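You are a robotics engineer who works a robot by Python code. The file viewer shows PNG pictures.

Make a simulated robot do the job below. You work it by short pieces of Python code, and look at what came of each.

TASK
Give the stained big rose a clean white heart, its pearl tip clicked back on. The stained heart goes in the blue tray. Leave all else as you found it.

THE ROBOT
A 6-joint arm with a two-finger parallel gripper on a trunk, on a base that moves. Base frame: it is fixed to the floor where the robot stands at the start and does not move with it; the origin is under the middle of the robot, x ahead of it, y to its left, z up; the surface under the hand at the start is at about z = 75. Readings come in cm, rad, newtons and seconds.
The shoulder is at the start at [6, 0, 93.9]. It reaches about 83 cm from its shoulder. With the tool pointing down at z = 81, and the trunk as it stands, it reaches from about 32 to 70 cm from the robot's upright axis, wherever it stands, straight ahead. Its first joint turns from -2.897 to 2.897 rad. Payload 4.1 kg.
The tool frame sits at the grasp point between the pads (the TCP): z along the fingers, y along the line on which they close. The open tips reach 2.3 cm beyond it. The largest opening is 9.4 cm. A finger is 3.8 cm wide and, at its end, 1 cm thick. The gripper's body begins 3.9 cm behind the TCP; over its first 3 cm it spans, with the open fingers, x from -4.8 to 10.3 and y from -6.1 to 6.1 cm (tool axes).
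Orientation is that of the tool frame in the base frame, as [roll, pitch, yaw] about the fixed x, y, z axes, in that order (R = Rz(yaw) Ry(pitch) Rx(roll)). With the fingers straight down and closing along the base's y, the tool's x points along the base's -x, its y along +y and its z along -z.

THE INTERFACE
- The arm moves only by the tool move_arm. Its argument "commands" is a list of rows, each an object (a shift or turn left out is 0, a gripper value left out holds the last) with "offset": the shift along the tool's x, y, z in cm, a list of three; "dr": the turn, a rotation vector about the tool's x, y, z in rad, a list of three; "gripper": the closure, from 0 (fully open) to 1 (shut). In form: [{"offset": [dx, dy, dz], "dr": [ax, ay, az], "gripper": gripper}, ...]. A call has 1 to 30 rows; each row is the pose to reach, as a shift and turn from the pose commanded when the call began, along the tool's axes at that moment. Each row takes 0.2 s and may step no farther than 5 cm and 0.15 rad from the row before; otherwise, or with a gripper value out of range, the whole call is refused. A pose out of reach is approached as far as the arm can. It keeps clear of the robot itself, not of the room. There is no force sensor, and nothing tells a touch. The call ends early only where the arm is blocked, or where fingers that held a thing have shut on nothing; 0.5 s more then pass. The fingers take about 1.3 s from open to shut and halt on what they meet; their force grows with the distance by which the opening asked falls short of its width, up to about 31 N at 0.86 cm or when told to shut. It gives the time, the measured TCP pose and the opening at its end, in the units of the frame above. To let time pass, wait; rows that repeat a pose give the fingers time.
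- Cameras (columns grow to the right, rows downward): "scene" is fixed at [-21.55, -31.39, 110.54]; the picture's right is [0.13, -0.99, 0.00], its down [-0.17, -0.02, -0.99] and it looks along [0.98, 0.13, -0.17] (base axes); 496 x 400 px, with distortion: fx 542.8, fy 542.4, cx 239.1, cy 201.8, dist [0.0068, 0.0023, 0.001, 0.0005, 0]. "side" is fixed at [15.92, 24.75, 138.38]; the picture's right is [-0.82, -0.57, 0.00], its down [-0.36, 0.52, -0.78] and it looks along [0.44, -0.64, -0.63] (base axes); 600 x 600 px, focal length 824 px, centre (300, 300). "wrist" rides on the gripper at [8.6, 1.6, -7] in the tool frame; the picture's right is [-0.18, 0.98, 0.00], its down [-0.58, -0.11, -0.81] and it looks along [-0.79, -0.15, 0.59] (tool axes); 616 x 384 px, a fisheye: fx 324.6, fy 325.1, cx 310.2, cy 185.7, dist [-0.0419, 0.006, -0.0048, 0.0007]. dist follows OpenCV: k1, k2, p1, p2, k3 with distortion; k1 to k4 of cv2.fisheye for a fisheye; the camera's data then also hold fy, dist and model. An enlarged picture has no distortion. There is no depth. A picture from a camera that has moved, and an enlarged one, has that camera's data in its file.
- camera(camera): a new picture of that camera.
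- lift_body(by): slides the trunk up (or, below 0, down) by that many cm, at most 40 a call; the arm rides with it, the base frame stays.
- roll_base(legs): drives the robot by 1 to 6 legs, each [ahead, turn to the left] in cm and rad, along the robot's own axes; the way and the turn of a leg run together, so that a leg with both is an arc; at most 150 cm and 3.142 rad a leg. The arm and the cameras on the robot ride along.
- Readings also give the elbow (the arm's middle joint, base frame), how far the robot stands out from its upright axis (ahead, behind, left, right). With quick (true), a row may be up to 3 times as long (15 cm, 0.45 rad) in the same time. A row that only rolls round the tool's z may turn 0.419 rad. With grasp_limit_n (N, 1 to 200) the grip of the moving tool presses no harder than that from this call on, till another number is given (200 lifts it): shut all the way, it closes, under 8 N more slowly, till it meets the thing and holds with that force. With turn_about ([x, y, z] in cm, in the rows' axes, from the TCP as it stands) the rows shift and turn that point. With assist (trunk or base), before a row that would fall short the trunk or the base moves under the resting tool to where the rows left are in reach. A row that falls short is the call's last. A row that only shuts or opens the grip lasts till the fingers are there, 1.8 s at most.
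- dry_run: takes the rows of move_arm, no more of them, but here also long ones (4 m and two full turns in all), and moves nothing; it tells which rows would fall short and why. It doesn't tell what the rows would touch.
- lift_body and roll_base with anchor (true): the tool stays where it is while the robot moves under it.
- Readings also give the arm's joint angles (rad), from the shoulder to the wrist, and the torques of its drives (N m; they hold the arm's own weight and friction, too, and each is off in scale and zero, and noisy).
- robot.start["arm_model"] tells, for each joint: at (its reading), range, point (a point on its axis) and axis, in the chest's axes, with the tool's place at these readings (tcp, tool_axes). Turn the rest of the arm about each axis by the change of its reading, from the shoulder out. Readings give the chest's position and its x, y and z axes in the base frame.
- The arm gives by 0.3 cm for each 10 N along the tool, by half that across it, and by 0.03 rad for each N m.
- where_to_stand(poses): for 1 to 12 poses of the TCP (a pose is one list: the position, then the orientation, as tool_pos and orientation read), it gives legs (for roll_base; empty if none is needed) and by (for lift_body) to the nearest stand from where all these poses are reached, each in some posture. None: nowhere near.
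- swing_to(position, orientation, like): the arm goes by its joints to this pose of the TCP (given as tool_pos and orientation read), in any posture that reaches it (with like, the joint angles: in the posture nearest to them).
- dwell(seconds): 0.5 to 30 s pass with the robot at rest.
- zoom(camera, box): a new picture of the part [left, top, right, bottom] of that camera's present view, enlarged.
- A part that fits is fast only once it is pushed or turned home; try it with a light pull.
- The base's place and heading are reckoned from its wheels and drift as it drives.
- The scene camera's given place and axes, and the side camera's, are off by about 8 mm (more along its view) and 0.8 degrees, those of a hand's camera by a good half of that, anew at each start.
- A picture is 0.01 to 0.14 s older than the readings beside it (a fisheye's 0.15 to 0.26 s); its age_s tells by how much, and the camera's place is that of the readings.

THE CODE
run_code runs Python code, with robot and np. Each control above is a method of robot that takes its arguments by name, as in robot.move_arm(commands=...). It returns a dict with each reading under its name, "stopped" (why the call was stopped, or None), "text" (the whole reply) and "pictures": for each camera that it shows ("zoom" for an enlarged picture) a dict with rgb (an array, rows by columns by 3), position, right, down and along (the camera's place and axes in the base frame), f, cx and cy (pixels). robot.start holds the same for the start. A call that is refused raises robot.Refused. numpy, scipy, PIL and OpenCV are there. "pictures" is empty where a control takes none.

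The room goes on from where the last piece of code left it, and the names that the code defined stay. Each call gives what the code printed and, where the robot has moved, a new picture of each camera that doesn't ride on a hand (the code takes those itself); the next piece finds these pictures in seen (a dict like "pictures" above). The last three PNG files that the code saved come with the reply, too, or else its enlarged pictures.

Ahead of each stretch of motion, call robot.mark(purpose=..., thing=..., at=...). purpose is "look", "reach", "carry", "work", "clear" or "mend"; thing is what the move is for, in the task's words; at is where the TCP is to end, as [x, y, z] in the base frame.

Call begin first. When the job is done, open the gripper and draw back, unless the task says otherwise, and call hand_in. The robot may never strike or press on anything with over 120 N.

Request:
begin()

```text
The code runs in /workdir/runs/start0.
time: 0.0
tool_pos: [29.2, -38.24, 112.76]
orientation: [-3.141, 0.0, 3.14]
grip_width: 9.42
joint angles: [1.025, 0.264, 0.0, 1.196, 0.0, 1.682, -1.025]
joint torques: [0.79, -13.95, 1.13, -6.85, 0.05, 0.13, -0.04]
elbow: [12.03, -9.81, 122.79]
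trunk travel left (down, up): [-36.9, 22.1]
robot x, y, heading: [0.01, 0.45, -0.001]
stands out: [34.4, 26.2, 26.9, 44.3]
chest position: [-0.03, 0.02, 93.8]
chest axes: [[1.0, 0.0, 0.0], [0.0, 1.0, 0.0], [0.0, 0.0, 1.0]]
at 0 s; pictures: scene, side
```

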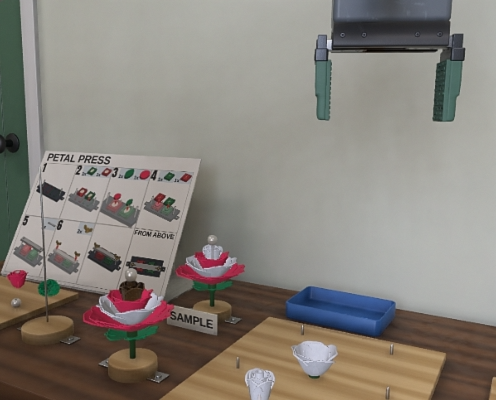

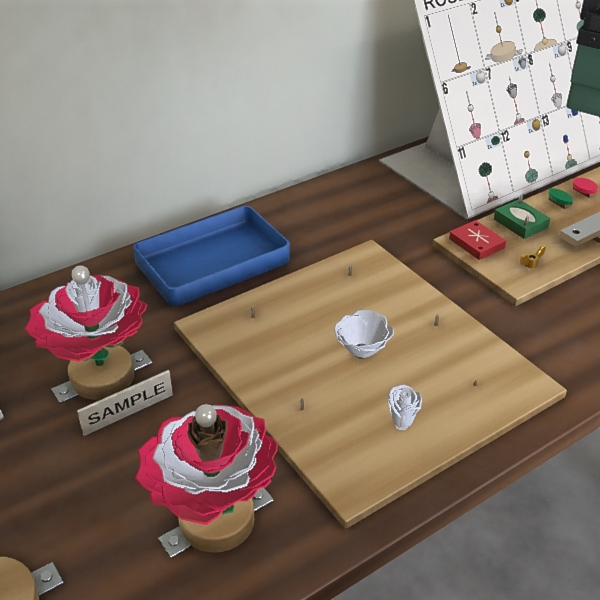

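```python
print(robot.start.keys())
print(robot.start['arm_model'])
from PIL import Image
def save(p,name):
    Image.fromarray(p['rgb']).save(name)
def zoom(cam,box,name=None):
    r=robot.zoom(camera=cam,box=box)
    p=r['pictures']['zoom']
    if name: save(p,name)
    return p
z1=zoom('side',[125,390,295,560],'z1.png')
z2=zoom('side',[10,245,180,415],'z2.png')
z3=zoom('side',[310,290,460,440],'z3.png')
print({k:v for k,v in z1.items() if k!='rgb'}, z1['rgb'].shape)
for c,p in robot.start['pictures'].items(): print(c,{k:v for k,v in p.items() if k!='rgb'})
```

```text
dict_keys(['stopped', 'text', 'time', 'tool_pos', 'orientation', 'grip_width', 'joint angles', 'joint torques', 'elbow', 'trunk travel left (down, up)', 'robot x, y, heading', 'stands out', 'chest position', 'chest axes', 'pictures', 'arm_model'])
{'at': [1.02398, 0.26354, 0.0, 1.19538, 0.0, 1.68267, -1.02416], 'range': [[-2.86234, 2.86234], [-1.46608, 2.05949], [0.0, 0.0], [0.03491, 2.56563], [-2.86234, 2.86234], [-2.00713, 2.00713], [-3.00197, 3.00197]], 'point': [[6.0, 0.0, -16.08], [6.0, 0.0, 0.01], [7.27, -2.08, 9.05], [12.05, -9.93, 29.2], [17.41, -18.73, 34.01], [29.24, -38.18, 36.57], [29.24, -38.18, 29.57]], 'axis': [[0.0, 0.0, -1.0], [0.8542, 0.5199, 0.0], [0.0, 0.0, 0.0], [0.8542, 0.5199, 0.0], [0.5166, -0.8489, 0.1117], [0.8542, 0.5199, -0.0001], [0.0, -0.0001, -1.0]], 'slides': [False, False, False, False, False, False, False], 'tcp': [29.24, -38.18, 18.87], 'tool_axes': [[-1.0, -0.0001, 0.0], [-0.0001, 1.0, -0.0001], [0.0, -0.0001, -1.0]]}
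{'position': array([ 15.92,  24.75, 138.38]), 'right': array([-0.8224, -0.569 ,  0.    ]), 'down': array([-0.3587,  0.5184, -0.7763]), 'along': array([ 0.4417, -0.6384, -0.6304]), 'f': 2909.1, 'cx': 617.6, 'cy': -317.6, 'age_s': 0.052} (600, 600, 3)
scene {'position': array([-21.55, -31.39, 110.54]), 'right': array([ 0.1323, -0.9912,  0.    ]), 'down': array([-0.1707, -0.0228, -0.9851]), 'along': array([ 0.9764,  0.1303, -0.1722]), 'f': 542.8, 'cx': 239.1, 'cy': 201.8, 'fy': 542.4, 'dist': array([0.0068, 0.0023, 0.001 , 0.0005, 0.    ]), 'model': 'radial', 'age_s': 0.04}
wrist {'position': array([ 20.71, -36.64, 119.87]), 'right': array([ 0.1818,  0.9833, -0.0014]), 'down': array([ 0.5824, -0.1065,  0.8059]), 'along': array([ 0.7923, -0.1474, -0.592 ]), 'f': 324.6, 'cx': 310.2, 'cy': 185.7, 'fy': 325.1, 'dist': array([-0.0419,  0.006 , -0.0048,  0.0007]), 'model': 'fisheye', 'age_s': 0.171}
side {'position': array([ 15.92,  24.75, 138.38]), 'right': array([-0.8224, -0.569 ,  0.    ]), 'down': array([-0.3587,  0.5184, -0.7763]), 'along': array([ 0.4417, -0.6384, -0.6304]), 'f': 824.2, 'cx': 300.0, 'cy': 300.0, 'age_s': 0.052}
at 0 s; pictures: z1.png, z2.png, z3.png
```

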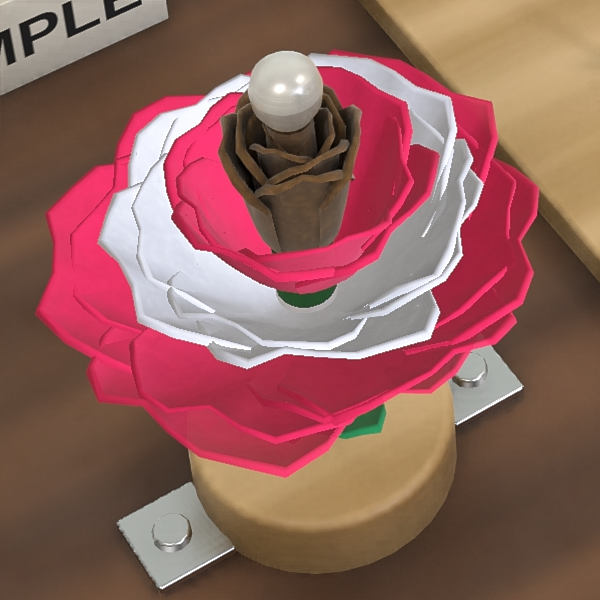

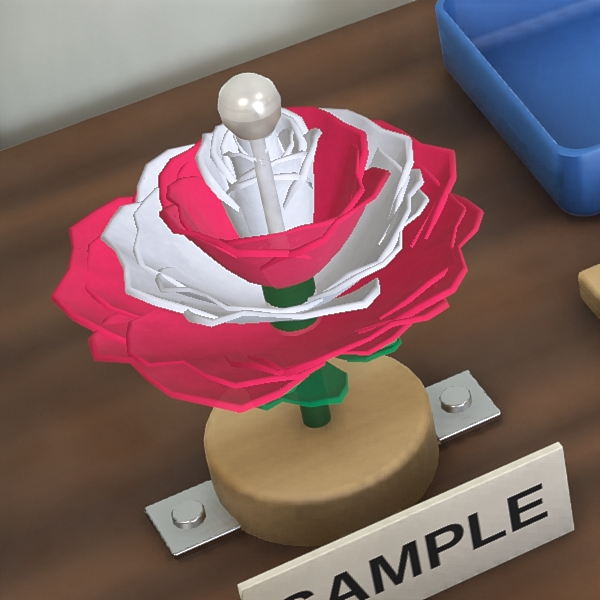

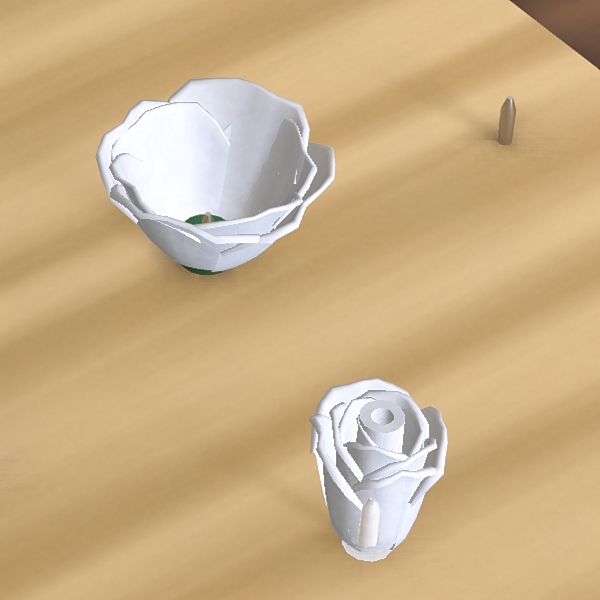

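```python
s1=zoom('scene',[75,260,195,390],'z1.png')
s2=zoom('scene',[225,310,350,400],'z2.png')
s3=zoom('side',[410,0,600,230],'z3.png')
print(s1['rgb'].shape,s2['rgb'].shape)
```

```text
(394, 496, 3) (394, 496, 3)
at 0 s; pictures: z1.png, z2.png, z3.png
```

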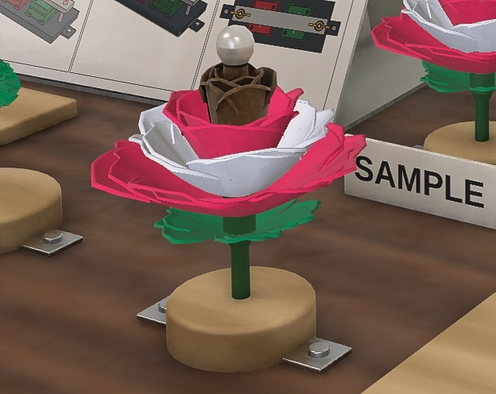

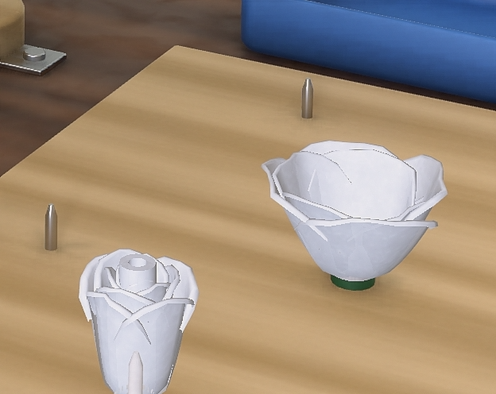

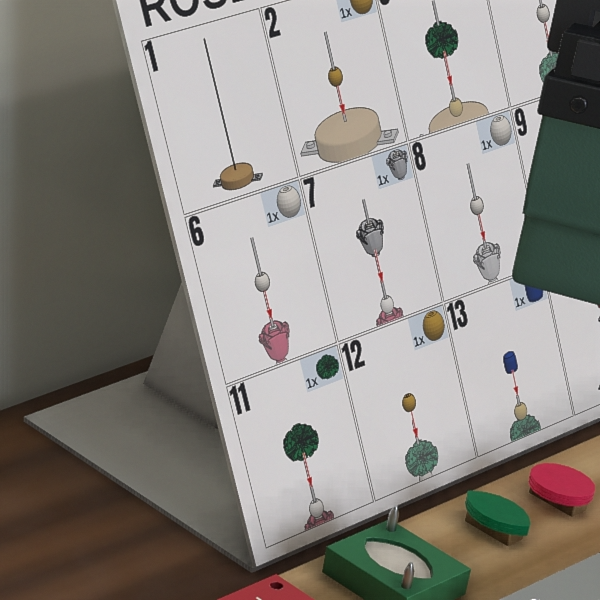

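```python
w=robot.camera(camera='wrist')['pictures']['wrist']; save(w,'w.png')
a1=zoom('side',[160,385,260,485],'z1.png')
b1=zoom('scene',[90,255,173,322],'z2.png')
```

```text
at 0 s; pictures: w.png, z1.png, z2.png
```

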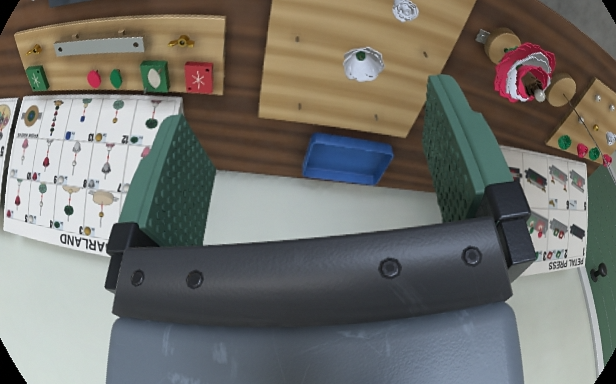

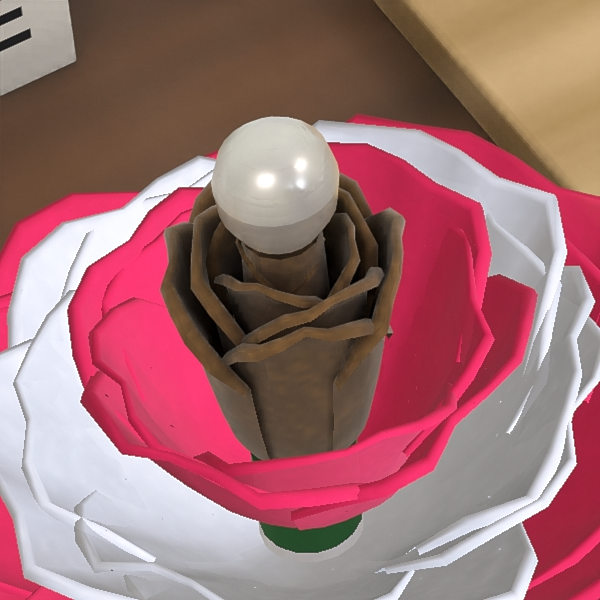

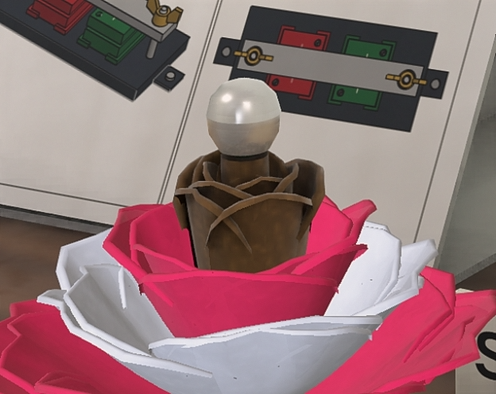

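```python
w1=zoom('wrist',[470,20,590,115],'z1.png')
w2=zoom('wrist',[320,0,460,90],'z2.png')
w3=zoom('wrist',[250,80,430,195],'z3.png')
for p in (w1,w2,w3): print({k:v for k,v in p.items() if k!='rgb'},p['rgb'].shape)
```

```text
{'position': array([ 20.71, -36.64, 119.87]), 'right': array([ 0.1818,  0.9833, -0.0014]), 'down': array([ 0.5824, -0.1065,  0.8059]), 'along': array([ 0.7923, -0.1474, -0.592 ]), 'f': 656.6, 'cx': -363.9, 'cy': 677.9, 'age_s': 0.171} (616, 616, 3)
{'position': array([ 20.71, -36.64, 119.87]), 'right': array([ 0.1818,  0.9833, -0.0014]), 'down': array([ 0.5824, -0.1065,  0.8059]), 'along': array([ 0.7923, -0.1474, -0.592 ]), 'f': 1108.4, 'cx': -34.8, 'cy': 879.0, 'age_s': 0.171} (616, 616, 3)
{'position': array([ 20.71, -36.64, 119.87]), 'right': array([ 0.1818,  0.9833, -0.0014]), 'down': array([ 0.5824, -0.1065,  0.8059]), 'along': array([ 0.7923, -0.1474, -0.592 ]), 'f': 1022.0, 'cx': 199.8, 'cy': 475.4, 'age_s': 0.171} (616, 616, 3)
at 0 s; pictures: z1.png, z2.png, z3.png
```

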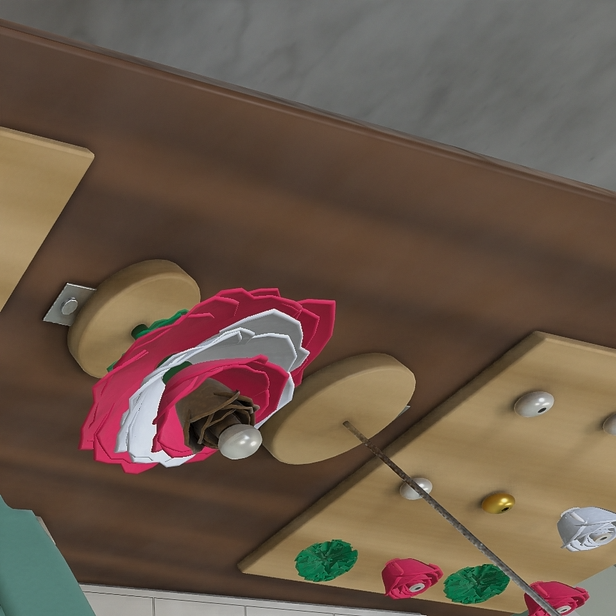

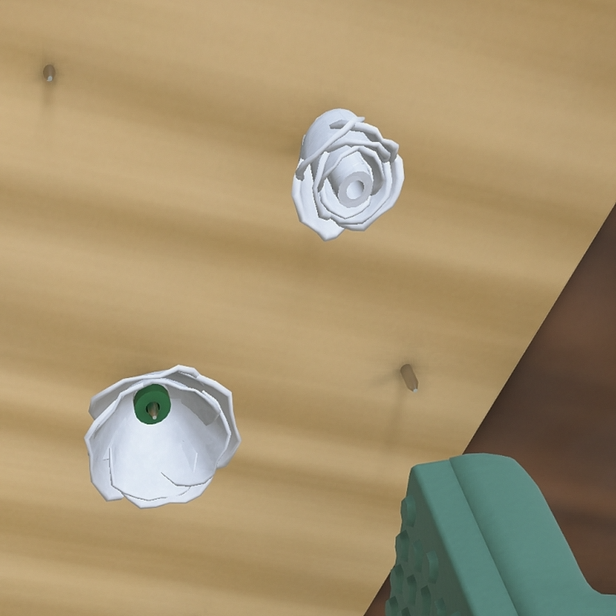

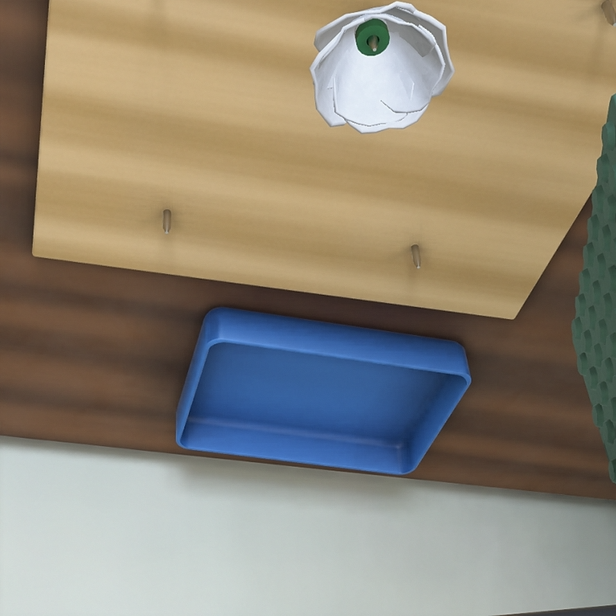

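```python
def ray(p,u,v):
    d=np.array(p['along'])+np.array(p['right'])*(u-p['cx'])/p['f']+np.array(p['down'])*(v-p['cy'])/p.get('fy',p['f'])
    return np.array(p['position'],float),d/np.linalg.norm(d)
def tri(rs):
    A=np.zeros((3,3));b=np.zeros(3)
    for o,d in rs:
        M=np.eye(3)-np.outer(d,d);A+=M;b+=M@o
    x=np.linalg.solve(A,b)
    return x,[round(float(np.linalg.norm(np.cross(x-o,d))),2) for o,d in rs]
def proj(p,X):
    d=np.array(X)-p['position']
    z=d@p['along']
    return np.array([p['cx']+p['f']*(d@p['right'])/z,p['cy']+p.get('fy',p['f'])*(d@p['down'])/z])
np.set_printoptions(precision=3,suppress=True)
print('pearl',tri([ray(a1,275,181),ray(b1,244,113),ray(w1,240,441)]))
print('heart top',tri([ray(z3,381,415),ray(s2,136,262),ray(w2,355,188)]))
a2=zoom('side',[160,200,400,440],'z1.png')
a3=zoom('side',[330,220,580,470],'z2.png')
b2=zoom('scene',[225,275,455,400],'z3.png')
```

```text
pearl (array([47.668, -8.009, 88.491]), [1.08, 0.96, 0.34])
heart top (array([ 38.898, -26.707,  80.168]), [1.21, 1.19, 0.41])
at 0 s; pictures: z1.png, z2.png, z3.png
```

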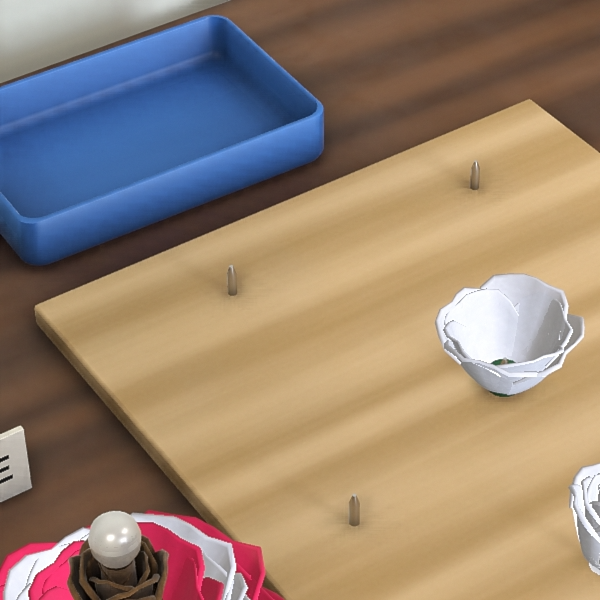

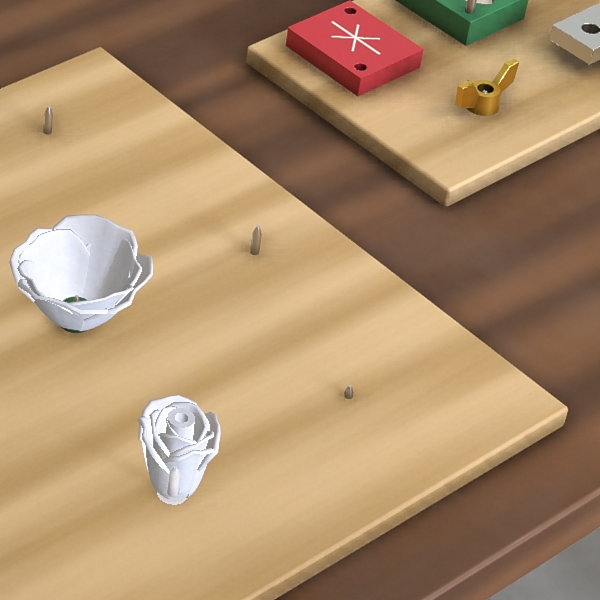

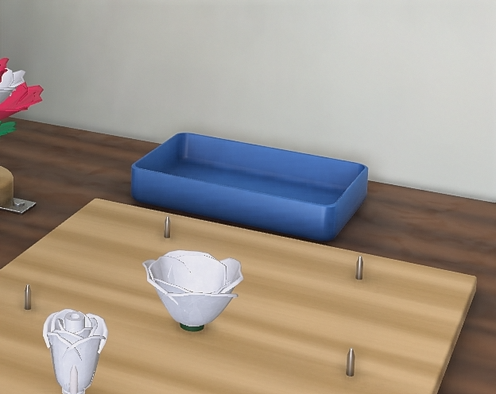

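```python
import cv2
from PIL import ImageDraw
from scipy.spatial.transform import Rotation as Rot
from scipy.optimize import least_squares
def rawproj(p,X):
    d=np.array(X,float)-p['position']
    c=np.array([d@p['right'],d@p['down'],d@p['along']])
    if p.get('model')=='fisheye':
        r=np.hypot(c[0],c[1]);th=np.arctan2(r,c[2]);k=p['dist']
        td=th*(1+k[0]*th**2+k[1]*th**4+k[2]*th**6+k[3]*th**8)
        return np.array([p['cx']+p['f']*td*c[0]/r,p['cy']+p['fy']*td*c[1]/r])
    return proj(p,X)
def zpx(cam,u,v,s=None):
    W,H={'side':(600,600),'scene':(496,400),'wrist':(616,384)}[cam]
    if s is None: s={'side':50,'scene':42,'wrist':40}[cam]
    sh=s if cam!='scene' else s*400/496
    l=min(max(u-s/2,0),W-s);t=min(max(v-sh/2,0),H-sh)
    return zoom(cam,[int(round(l)),int(round(t)),int(round(l+s)),int(round(t+sh))])
def montage(ps,name,T=300,cols=3,marks=None):
    rows=(len(ps)+cols-1)//cols
    im=Image.new('RGB',(cols*T,rows*T));out={}
    dr=ImageDraw.Draw(im)
    for i,(k,p) in enumerate(ps.items()):
        h,w=p['rgb'].shape[:2];sc=T/w
        ox,oy=(i%cols)*T,(i//cols)*T
        im.paste(Image.fromarray(p['rgb']).resize((T,int(round(h*sc))),Image.LANCZOS),(ox,oy))
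        dr.text((ox+3,oy+3),k,fill=(255,255,0))
        q={kk:vv for kk,vv in p.items() if kk!='rgb'}
        q['f']=p['f']*sc;q['cx']=p['cx']*sc+ox;q['cy']=p['cy']*sc+oy
        out[k]=q
    im.save(name);return out
sd={'pinA':(253,313),'pinB':(350,270),'pinC':(302,404),'pinD':(437,320),'pinS':(475,383),'cFL':(175,323),'cFR':(372,241),'cNL':(346,523),'cNR':(565,392),'heart':(405,396),'pearl':(206,416),'screwR':(260,494)}
Mside=montage({k:zpx('side',*v,s=34) for k,v in sd.items()},'z1.png',cols=4,T=250)
sc={'pinA':(303,329),'pinB':(392,349),'pinC':(238,362),'pinD':(388,392),'cFL':(269,317),'cFR':(446,353),'heart':(259,376),'pearl':(131,275),'screwR':(159,374),'spearl':(212,239),'wireb':(47,321),'wiret':(41,165)}
Mscene=montage({k:zpx('scene',*v,s=30) for k,v in sc.items()},'z2.png',cols=4,T=250)
wr={'pinA':(377,117),'pinB':(300,106),'pinC':(425,55),'pinD':(297,38),'pinS':(332,3),'cFL':(406,136),'cFR':(260,116),'cNL':(478,2),'heart':(405,12),'pearl':(540,96),'screwR':(482,35),'wireb':(562,92)}
Mwr=montage({k:zpx('wrist',*v,s=26) for k,v in wr.items()},'z3.png',cols=4,T=250)
```

```text
at 0 s; pictures: z1.png, z2.png, z3.png
```

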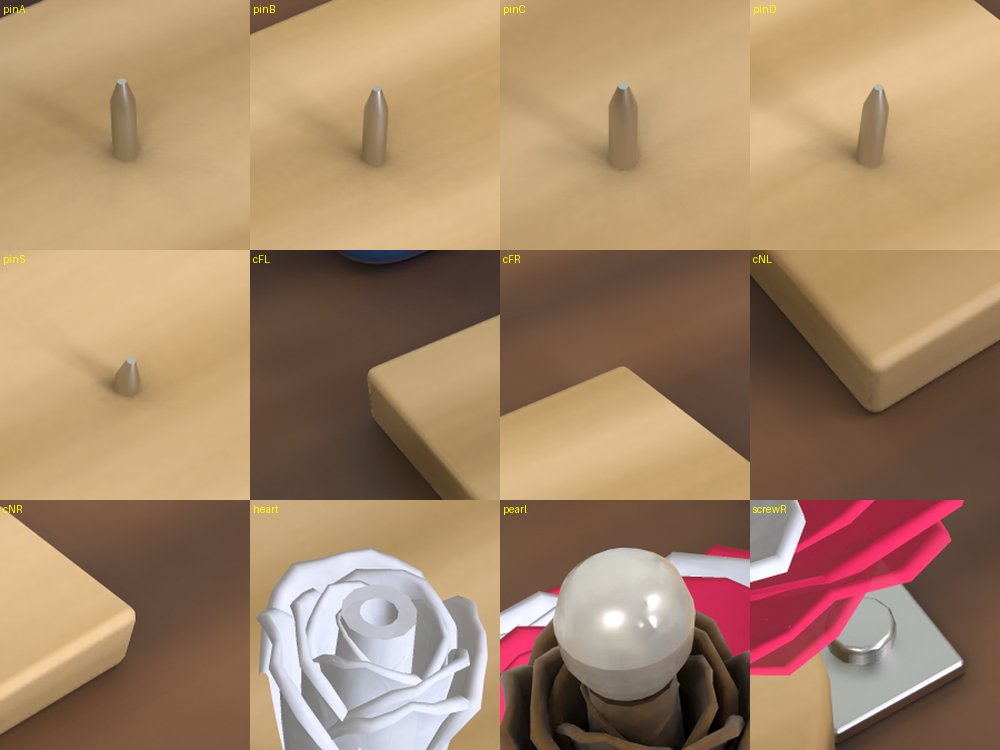

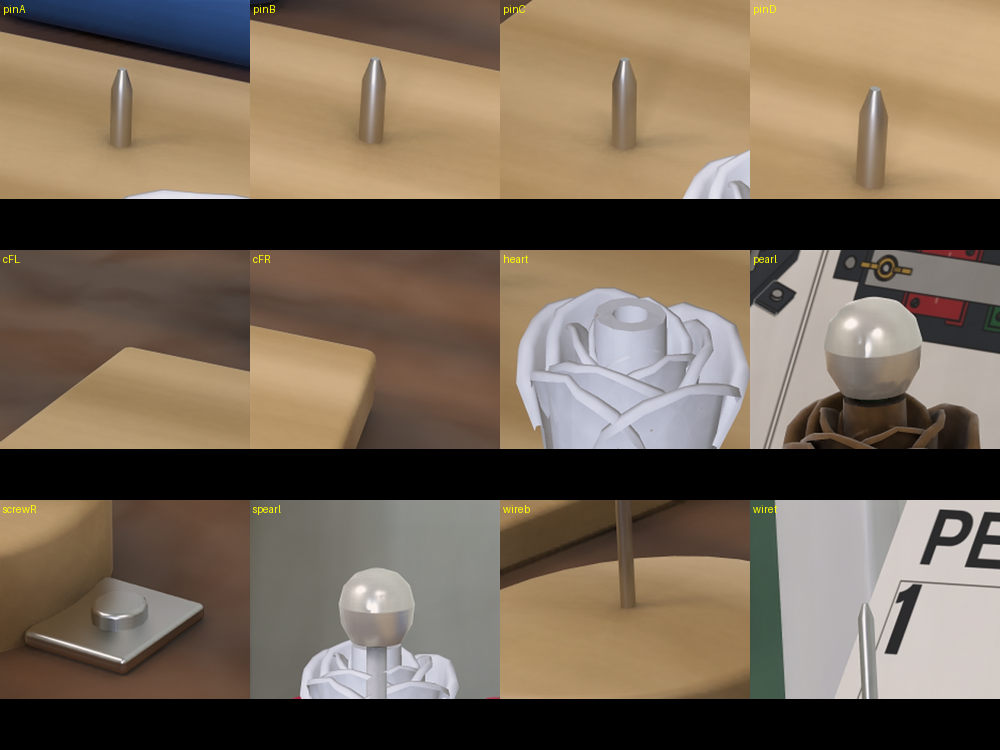

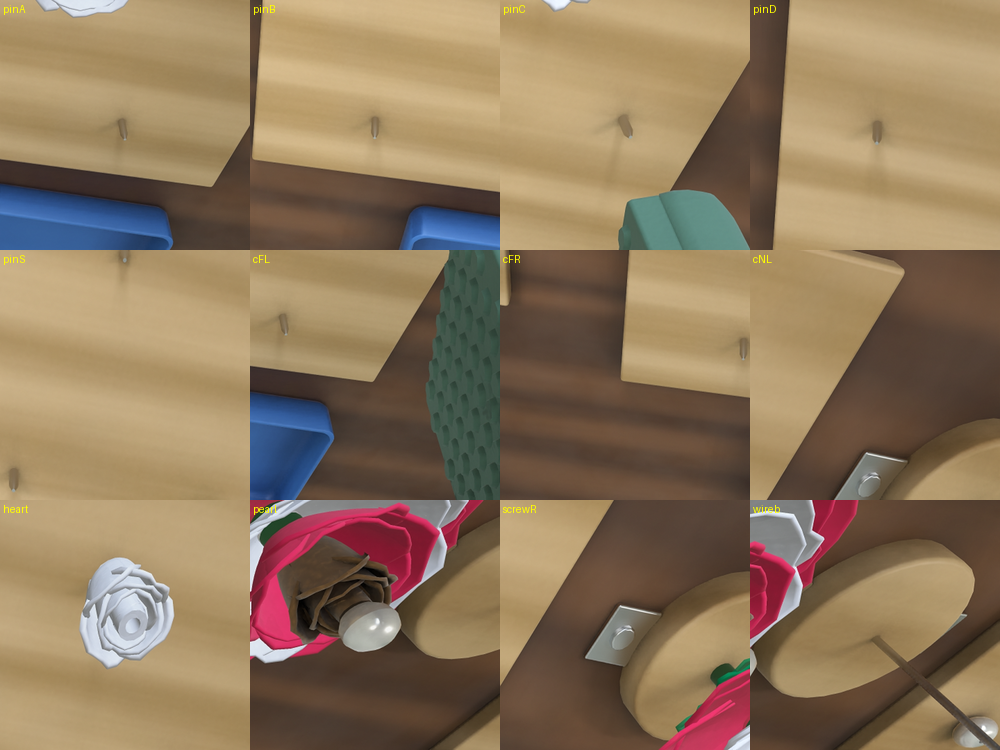

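```python
OBS=[]  # cam, viewid, pic, name, u, v, sigma px
def ob(cam,vid,p,name,u,v,s=1.5):
    q={k:vv for k,vv in p.items() if k!='rgb'}
    OBS.append((cam,vid,q,name,u,v,s))
for k,n,u,v,s in [('pinA','pinA',122,81,1.5),('pinB','pinB',377,89,1.5),('pinC','pinC',623.5,85,1.5),('pinD','pinD',879,87.5,1.5),('pinS','pinS',131,360,1.5),('cFL','cFL',367,372,4),('cFR','cFR',624,365,4),('cNL','cNL',876,367,5),('heart','heart',379,611,1.5),('pearl','pearl',625,617,2),('screwR','screwR',862,622,2.5),('screwR','plA',965,661,3)]:
    ob('side',0,Mside[k],n,u,v,s)
ob('side',0,z2,'spearl',249,104,1.5)
for k,n,u,v,s in [('pinA','pinA',122.5,69.5,1.5),('pinB','pinB',375.5,59,1.5),('pinC','pinC',624.5,59.5,1.5),('pinD','pinD',875,89,1.5),('cFL','cFL',127,346,4),('cFR','cFR',377,351,4),('heart','heart',630,314,1.5),('pearl','pearl',874,345,2),('screwR','screwR',119.5,604,2.5),('screwR','plA',126,663,3),('spearl','spearl',377,605,2),('wireb','wireb',628,605,2)]:
    ob('scene',0,Mscene[k],n,u,v,s)
for k,n,u,v,s in [('pinA','pinA',125,139,1.2),('pinB','pinB',375,138,1.2),('pinC','pinC',631,137,1.2),('pinD','pinD',877,142,1.2),('pinS','pinS',124.5,262,1.5),('cFL','cFL',374,382,2),('cFR','cFR',621,380,2),('cNL','cNL',905,272,2.5),('heart','heart',133,623,1.2),('pearl','pearl',370,626,2),('screwR','screwR',625,638,2),('screwR','plA',621,605,2),('wireb','wireb',875,639,2)]:
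    ob('wrist',0,Mwr[k],n,u,v,s)
def camR(p):
    M=np.array([p['right'],p['down'],p['along']],float).T
    U,_,Vt=np.linalg.svd(M);return U@Vt
CAL={c:np.zeros(6) for c in('side','scene','wrist')}
VC={}
def corr(p,cam,x=None,vx=None):
    x=CAL[cam] if x is None else x
    if vx is not None: x=x+vx
    R=camR(p);R2=R@Rot.from_rotvec(x[3:]).as_matrix()
    q=dict(p);q['position']=np.array(p['position'])+R@x[:3]
    q['right'],q['down'],q['along']=R2.T
    return q
PT={}
def extra(P):
    r=[]
    z=[P[k][2] for k in('pinA','pinB','pinC','pinD')]
    r+=[(a-np.mean(z))/0.01 for a in z]
    z=[P[k][2] for k in('cFL','cFR','cNL')]
    r+=[(a-np.mean(z))/0.03 for a in z]
    r+=[(P['pearl'][2]-P['spearl'][2])/0.1]
    return r
def BA(verbose=True):
    names=sorted({o[3] for o in OBS})
    for n in names:
        if n not in PT: PT[n]=tri([ray(corr(o[2],o[0]),o[4],o[5]) for o in OBS if o[3]==n])[0]
    views=sorted({o[1] for o in OBS if o[0]=='wrist'})
    def unpack(x):
        C={c:x[6*i:6*i+6] for i,c in enumerate(('side','scene','wrist'))}
        P={n:x[18+3*i:21+3*i] for i,n in enumerate(names)}
        k=18+3*len(names)
        V={v:x[k+6*i:k+6*i+6] for i,v in enumerate(views)}
        return C,P,V
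    def res(x):
        C,P,V=unpack(x);r=[]
        for cam,vid,p,n,u,v,s in OBS:
            r+=list((proj(corr(p,cam,C[cam],V[vid] if cam=='wrist' else None),P[n])-[u,v])/s)
        for c,k in(('side',1),('scene',1),('wrist',.55)):
            r+=list(C[c]/(k*np.array([.5,.5,.8,.009,.009,.009])))
        for v in views: r+=list(V[v]/np.array([.04,.04,.04,.001,.001,.001]))
        return np.array(r+extra(P))
    x0=np.concatenate([CAL[c] for c in('side','scene','wrist')]+[PT[n] for n in names]+[np.zeros(6) for v in views])
    s=least_squares(res,x0,x_scale='jac')
    C,P,V=unpack(s.x);CAL.update(C);PT.update(P);VC.update(V)
    sd=np.sqrt(np.diag(np.linalg.inv(s.jac.T@s.jac)));Cs,Ps,_=unpack(sd)
    if verbose:
        print('cost',2*s.cost,'dof',len(s.fun)-len(x0))
        for c in C: print(c,C[c],Cs[c])
        for n in names: print(n,P[n],Ps[n])
        for v in V: print('view',v,V[v])
        for i,o in enumerate(OBS):
            if np.abs(s.fun[2*i:2*i+2]).max()>2: print('  big',o[0],o[1],o[3],s.fun[2*i:2*i+2])
BA()
g1=zoom('scene',[300,0,480,145],'z1.png')
g2=zoom('side',[480,0,600,120],'z2.png')
```

```text
cost 13.096735692384234 dof 42
side [ 0.116  0.477 -0.058 -0.007  0.001  0.002] [0.403 0.308 0.564 0.002 0.004 0.003]
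scene [ 0.466 -0.294 -0.162  0.007  0.005 -0.011] [0.288 0.306 0.472 0.002 0.004 0.002]
wrist [ 0.092  0.045  0.083 -0.004  0.001  0.004] [0.244 0.237 0.332 0.004 0.004 0.003]
cFL [ 68.35  -25.845  75.578] [0.679 0.349 0.517]
cFR [ 57.987 -53.036  75.58 ] [0.615 0.451 0.517]
cNL [ 37.486 -13.986  75.58 ] [0.404 0.307 0.516]
heart [ 38.92  -26.835  80.197] [0.407 0.278 0.464]
pearl [47.707 -8.16  88.569] [0.452 0.336 0.404]
pinA [ 61.335 -31.713  77.261] [0.604 0.335 0.495]
pinB [ 56.307 -44.862  77.262] [0.574 0.381 0.495]
pinC [ 48.499 -22.992  77.263] [0.481 0.298 0.494]
pinD [ 43.179 -42.497  77.263] [0.461 0.342 0.495]
pinS [ 35.372 -36.293  76.216] [0.403 0.306 0.508]
plA [ 44.691 -12.793  74.689] [0.451 0.318 0.517]
screwR [ 46.104 -12.297  75.039] [0.46  0.321 0.514]
spearl [ 69.708 -15.523  88.561] [0.666 0.357 0.412]
wireb [57.806  9.529 76.622] [0.591 0.497 0.518]
view 0 [ 0.002  0.001  0.001 -0.     0.     0.   ]
at 0 s; pictures: z1.png, z2.png
```

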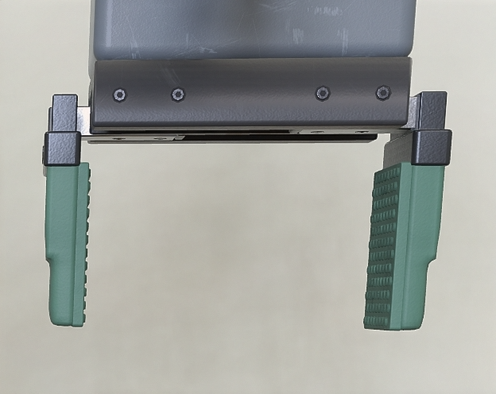

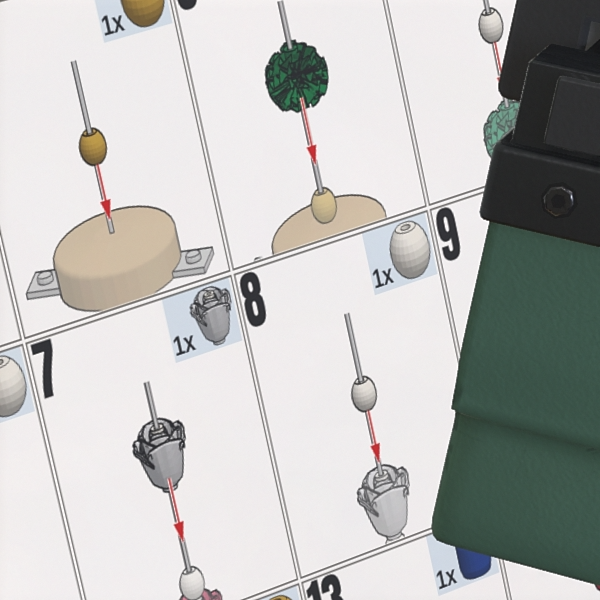

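```python
f1=zoom('wrist',[110,95,250,250],'z1.png')
f2=zoom('wrist',[400,60,530,225],'z2.png')
G0=montage({k:zpx('scene',*v,s=40) for k,v in {'scrL':(354,34),'scrR':(428,34),'tipL':(323,112),'tipR':(443,112)}.items()},'z3.png',cols=2,T=450)
def atz(p,cam,u,v,z):
    o,d=ray(corr(p,cam),u,v);return o+d*(z-o[2])/d[2]
def atplane(p,cam,u,v,X):
    # vertical plane through X facing the camera; returns lateral offset, z
    o,d=ray(corr(p,cam),u,v);n=np.array(X)-o;n[2]=0;n/=np.linalg.norm(n)
    Y=o+d*((np.array(X)-o)@n)/(d@n);t=np.array([n[1],-n[0],0])
    return np.array([(Y-X)@t,Y[2]])
P=PT['pearl']
for n,u,v in [('pearl L',208,115),('pearl R',280,115),('top',244,78),('bot',244,153),('tubeL',221,160),('tubeR',268,160),('heartL',174,190),('heartR',325,180),('heartRtop',320,165),('heartLtop',178,177),('ringL',104,240),('ringR',373,215)]:
    print(n,atplane(b1,'scene',u,v,P))
print('stem base',atplane(s1,'scene',241,296,P))
P=PT['heart']
for n,u,v in [('L',310,425),('R',447,440),('tubeL',359,415),('tubeR',404,417),('holeL',370,415),('holeR',392,416),('botL',342,543),('botR',390,546),('pintip',371,499)]:
    print(n,atplane(z3,'side',u,v,P))
for n,u,v in [('L',79,285),('R',199,290),('Ltop',84,270),('Rtop',192,272),('L2',92,320),('R2',183,325),('L3',103,385),('R3',168,385)]:
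    print(n,atplane(s2,'scene',u,v,P))
print('pinC',atplane(Mside['pinC'],'side',609,130,PT['pinC']),atplane(Mside['pinC'],'side',638,130,PT['pinC']),atplane(Mside['pinC'],'side',624,160,PT['pinC']))
print('pinS',atplane(Mside['pinS'],'side',114,386,PT['pinS']),atplane(Mside['pinS'],'side',139,388,PT['pinS']))
print('wiretop',atplane(Mscene['wiret'],'scene',865,603,PT['wireb']))
```

```text
pearl L [-0.822 88.605]
pearl R [ 0.821 88.522]
top [ 0.016 89.455]
bot [-0.022 87.645]
tubeL [-0.551 87.503]
tubeR [ 0.524 87.446]
heartL [-1.637 86.835]
heartR [ 1.828 86.888]
heartRtop [ 1.719 87.261]
heartLtop [-1.539 87.144]
ringL [-3.253 85.714]
ringR [ 2.93  85.968]
stem base [ 0.003 76.451]
L [-1.721 79.559]
R [ 1.603 79.657]
tubeL [-0.567 80.122]
tubeR [ 0.512 80.253]
holeL [-0.304 80.171]
holeR [ 0.223 80.234]
botL [-0.642 75.502]
botR [ 0.553 75.63 ]
pintip [-0.049 77.238]
L [-1.747 79.403]
R [ 1.87  79.369]
Ltop [-1.603 79.893]
Rtop [ 1.647 79.942]
L2 [-1.338 78.282]
R2 [ 1.413 78.219]
L3 [-0.973 76.169]
R3 [ 1.    76.244]
pinC [-0.218 76.278] [ 0.227 76.278] [ 0.013 75.61 ]
pinS [-0.173 75.573] [ 0.214 75.641]
wiretop [ -0.032 102.167]
at 0 s; pictures: z1.png, z2.png, z3.png
```

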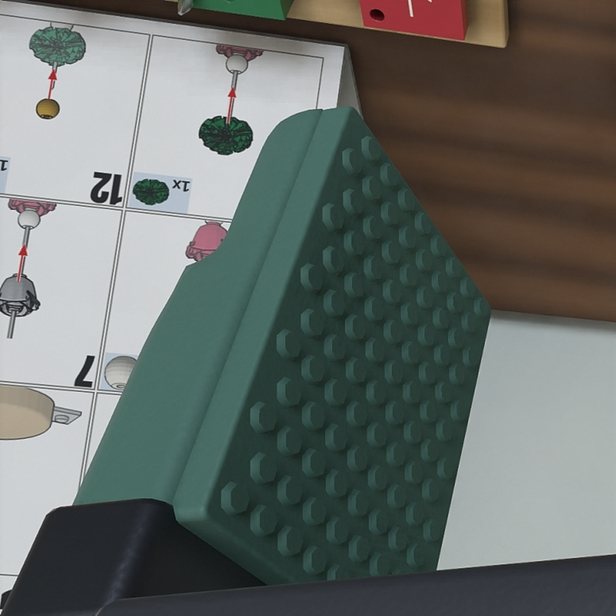

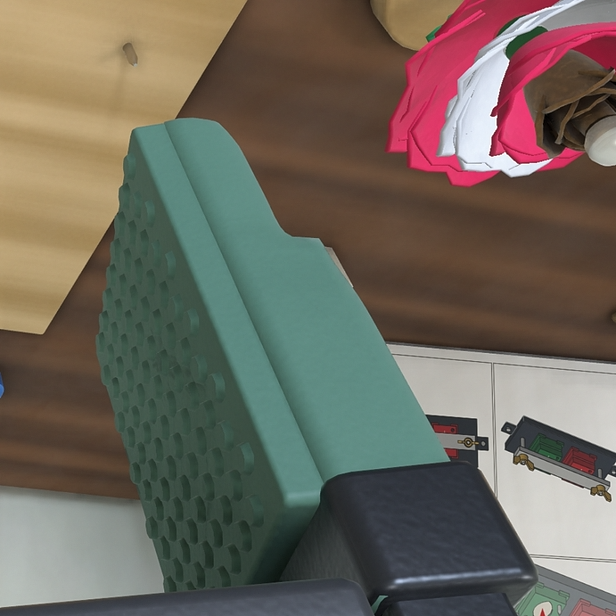

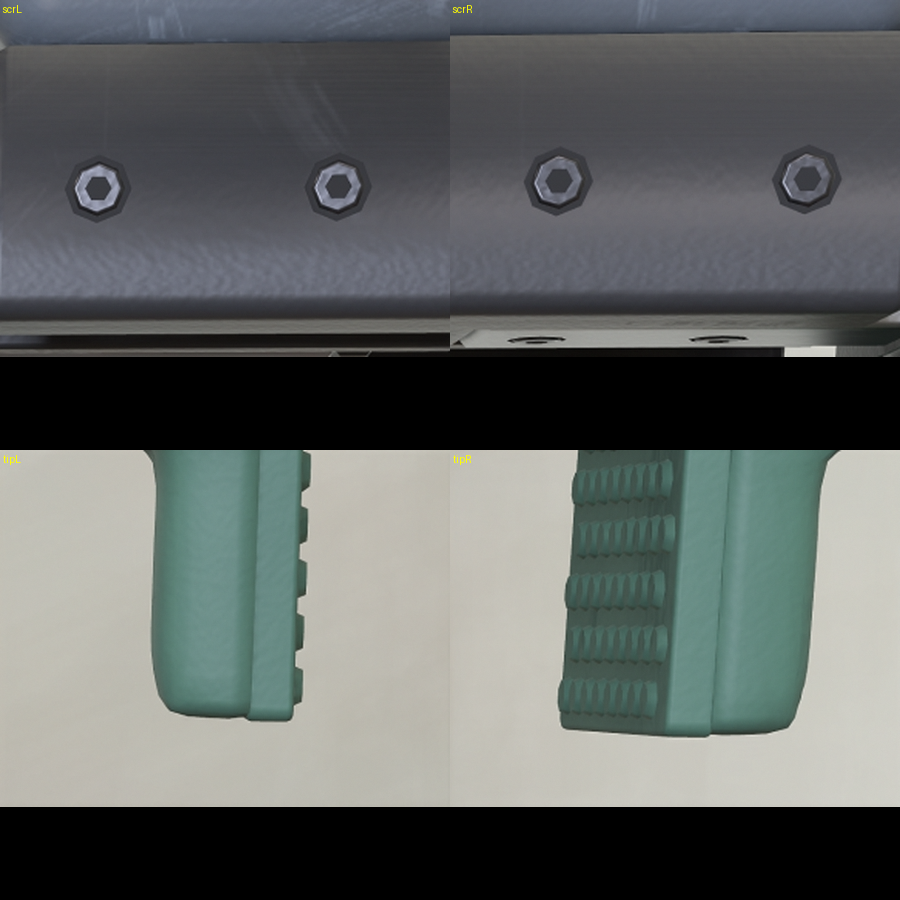

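```python
H0=montage({k:zpx('wrist',*v,s=40) for k,v in {'s1':(138,277),'s2':(195,279),'s3':(389,267),'s4':(472,255),'nL':(181,116),'fL':(216,170),'nR':(429,77),'fR':(423,130)}.items()},'z3.png',cols=4,T=280)
print(robot.start['tool_pos'],robot.start['orientation'],robot.start['grip_width'])
r=robot.camera(camera='wrist');print(r.keys(),r['text'])
```

```text
[29.2, -38.24, 112.76] [-3.141, 0.0, 3.14] 9.42
dict_keys(['stopped', 'text', 'taken', 'pictures']) taken
at 0 s; pictures: z3.png
```

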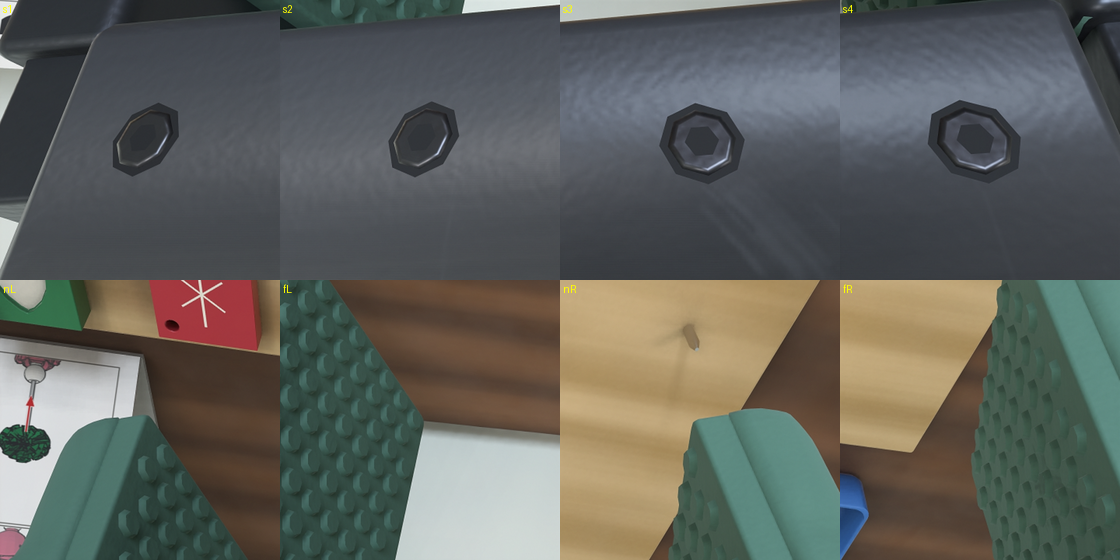

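```python
def Rrpy(o): return Rot.from_euler('xyz',o).as_matrix()
R0=Rrpy(robot.start['orientation']);p0=np.array(robot.start['tool_pos'])
wp=robot.start['pictures']['wrist']
Rm=R0.T@camR(wp);tm=R0.T@(wp['position']-p0);print(tm,Rm.T)
def toolpose(wp):
    R=camR(wp)@Rm.T;return R,wp['position']-R@tm
VIEW={0:toolpose(wp)};GW={0:9.42}
TP=np.array([2.,2.3,4.2,-5.3,1.9,0.1,2.3]) # xs,y1,y2,zs,xf,dy,zt
def tpt(n,T,vid):
    xs,y1,y2,zs,xf,dy,zt=T;g=GW[vid]/2+dy
    return np.array({'@s1':[xs,-y2,zs],'@s2':[xs,-y1,zs],'@s3':[xs,y1,zs],'@s4':[xs,y2,zs],'@n-':[xf,-g,zt],'@n+':[xf,g,zt],'@f-':[-xf,-g,zt],'@f+':[-xf,g,zt]}[n])
for k,n,u,v,s in [('s1','@s1',143,138,2.5),('s2','@s2',421,138,2.5),('s3','@s3',700,140,2.5),('s4','@s4',975,139,2.5),('nL','@n-',152,414,3),('fL','@f-',424,419,3),('nR','@n+',694,419,3)]:
    ob('wrist',0,H0[k],n,u,v,s)
for k,n,u,v,s in [('scrL','@s4',98,188,1.5),('scrL','@s3',338,186,1.5),('scrR','@s2',559,181,1.5),('scrR','@s1',807,179,1.5),('tipL','@n+',293,722,3),('tipR','@n-',665,737,3),('tipR','@f-',560,729,3)]:
    ob('scene',0,G0[k],n,u,v,s)
def vpose(vid,V=None):
    v=(VC if V is None else V).get(vid,np.zeros(6));R,p=VIEW[vid]
    return Rot.from_rotvec(v[3:]).as_matrix()@R,p+v[:3]
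def cpic(p,cam,vid,C=None,V=None):
    C=CAL if C is None else C
    if cam=='wrist':
        R,t=vpose(vid,V);p=dict(p);p['position']=t+R@tm;p['right'],p['down'],p['along']=(R@Rm).T
    return corr(p,cam,C[cam])
VSIG=np.array([.04,.04,.04,.0015,.0015,.0015])
def BA(verbose=True,show=None):
    global TP
    names=sorted({o[3] for o in OBS if o[3][0]!='@'})
    for n in names:
        if n not in PT:
            if n[0]=='#': PT[n]=np.array([0,0,2.])
            else: PT[n]=tri([ray(cpic(o[2],o[0],o[1]),o[4],o[5]) for o in OBS if o[3]==n])[0]
    views=sorted({o[1] for o in OBS})
    def unpack(x):
        C={c:x[6*i:6*i+6] for i,c in enumerate(('side','scene','wrist'))}
        P={n:x[18+3*i:21+3*i] for i,n in enumerate(names)}
        k=18+3*len(names)
        V={v:x[k+6*i:k+6*i+6] for i,v in enumerate(views)}
        return C,P,V,x[-7:]
    def res(x):
        C,P,V,T=unpack(x);r=[];cache={};vp={v:vpose(v,V) for v in views}
        for cam,vid,p,n,u,v,s in OBS:
            if (cam,vid) not in cache: cache[cam,vid]=cpic(p,cam,vid,C,V)
            q=cache[cam,vid];q['f']=p['f'];q['cx']=p['cx'];q['cy']=p['cy']
            if n[0]=='@': X=vp[vid][1]+vp[vid][0]@tpt(n,T,vid)
            elif n[0]=='#': X=vp[vid][1]+vp[vid][0]@P[n]
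            else: X=P[n]
            r+=list((proj(q,X)-[u,v])/s)
        for c,k in(('side',1),('scene',1),('wrist',.55)):
            r+=list(C[c]/(k*np.array([.5,.5,.8,.009,.009,.009])))
        for v in views: r+=list(V[v]/VSIG)
        r+=[(T[4]-1.9)/.05,(T[6]-2.3)/.05,(T[5]-.05)/.08]
        return np.array(r+extra(P))
    x0=np.concatenate([CAL[c] for c in('side','scene','wrist')]+[PT[n] for n in names]+[VC.get(v,np.zeros(6)) for v in views]+[TP])
    s=least_squares(res,x0,x_scale='jac',max_nfev=15)
    C,P,V,TP=unpack(s.x);CAL.update(C);PT.update(P);VC.update(V)
    sd=np.sqrt(np.diag(np.linalg.inv(s.jac.T@s.jac)));Cs,Ps,_,Ts=unpack(sd)
    if verbose:
        print('cost',round(2*s.cost,1),'dof',len(s.fun)-len(x0),'TP',TP)
        for c in C: print(c,C[c],Cs[c])
        for n in (show or names): print(n,P[n],Ps[n])
        for v in V: print('view',v,V[v][:3],V[v][3:]*1000)
        for i,o in enumerate(OBS):
            if np.abs(s.fun[2*i:2*i+2]).max()>2: print('  big',o[0],o[1],o[3],s.fun[2*i:2*i+2])
VC.clear();BA()
def Rdown(yaw): return Rot.from_euler('z',yaw).as_matrix()@np.diag([-1.,1,-1])
CMD=[Rdown(0),p0.copy()]
def rows_for(poses):
    R,p=CMD;rows=[]
    for Rt,pt,g in poses:
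        row={'offset':[float(a) for a in R.T@(np.array(pt)-p)],'dr':[float(a) for a in Rot.from_matrix(R.T@Rt).as_rotvec()]}
        if g is not None: row['gripper']=float(g)
        rows.append(row)
    return rows
print(robot.dry_run(commands=rows_for([(Rdown(.32),[47.7,-8.2,97],None),(Rdown(.32),[47.7,-8.2,90],None),(Rdown(.32),[47.7,-8.2,97],None),(Rdown(.32),[35.4,-36.3,90],None),(Rdown(.32),[35.4,-36.3,78],None),(Rdown(.32),[47.7,-8.2,97],None),(Rdown(0),[68,-34,90],None),(Rdown(0),[68,-34,80],None)]))['text'])
for u,v in [(214,14),(324,106),(30,219)]: print(atz(a2,'side',u,v,77.3))
for u,v in [(180,133),(368,166),(333,207),(131,166)]: print(atz(b2,'scene',u,v,77.3))
```

```text
[ 8.493  1.582 -7.111] [[-0.18   0.984  0.001]
 [-0.583 -0.106 -0.806]
 [-0.793 -0.146  0.592]]
cost 20.6 dof 66 TP [ 2.63   2.169  3.952 -4.874  1.858  0.088  2.303]
side [ 0.337  0.305 -0.102 -0.008  0.004  0.002] [0.299 0.216 0.493 0.002 0.003 0.002]
scene [ 0.365 -0.613 -0.36   0.007  0.006 -0.01 ] [0.175 0.126 0.358 0.002 0.003 0.001]
wrist [ 0.029 -0.144 -0.326 -0.005  0.002  0.007] [0.024 0.06  0.099 0.003 0.002 0.002]
cFL [ 67.615 -25.811  76.087] [0.383 0.171 0.28 ]
cFR [ 57.263 -52.803  76.089] [0.318 0.185 0.28 ]
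cNL [ 37.011 -14.006  76.087] [0.172 0.198 0.279]
heart [ 38.412 -26.779  80.672] [0.159 0.108 0.234]
pearl [47.191 -8.216 88.998] [0.211 0.232 0.183]
pinA [ 60.643 -31.635  77.759] [0.314 0.129 0.259]
pinB [ 55.622 -44.695  77.759] [0.284 0.128 0.259]
pinC [ 47.926 -22.961  77.76 ] [0.22  0.141 0.259]
pinD [ 42.598 -42.341  77.761] [0.193 0.096 0.259]
pinS [ 34.854 -36.158  76.734] [0.154 0.098 0.275]
plA [ 44.164 -12.818  75.203] [0.207 0.204 0.279]
screwR [ 45.567 -12.326  75.553] [0.214 0.208 0.276]
spearl [ 68.993 -15.554  88.99 ] [0.373 0.216 0.194]
wireb [57.302  9.432 77.098] [0.357 0.395 0.293]
view 0 [ 0.002  0.002 -0.003] [ 0.271 -0.544 -0.168]
would fall short: row 7, 8 (row 7: the arm is stretched; short by 8.3 cm and 0.087 rad; no clear posture reaches the last pose from here; it does with the base 20.0 cm ahead and 0.0 to the left; with assist the robot looks for a place from which the rows are in reach)
[ 74.491 -48.442  77.3  ]
[ 64.725 -44.828  77.3  ]
[ 70.922 -29.442  77.3  ]
[ 81.592 -32.484  77.3  ]
[ 75.343 -48.179  77.3  ]
[ 65.578 -44.125  77.3  ]
[ 72.207 -28.457  77.3  ]
at 0 s; pictures: scene, side
```

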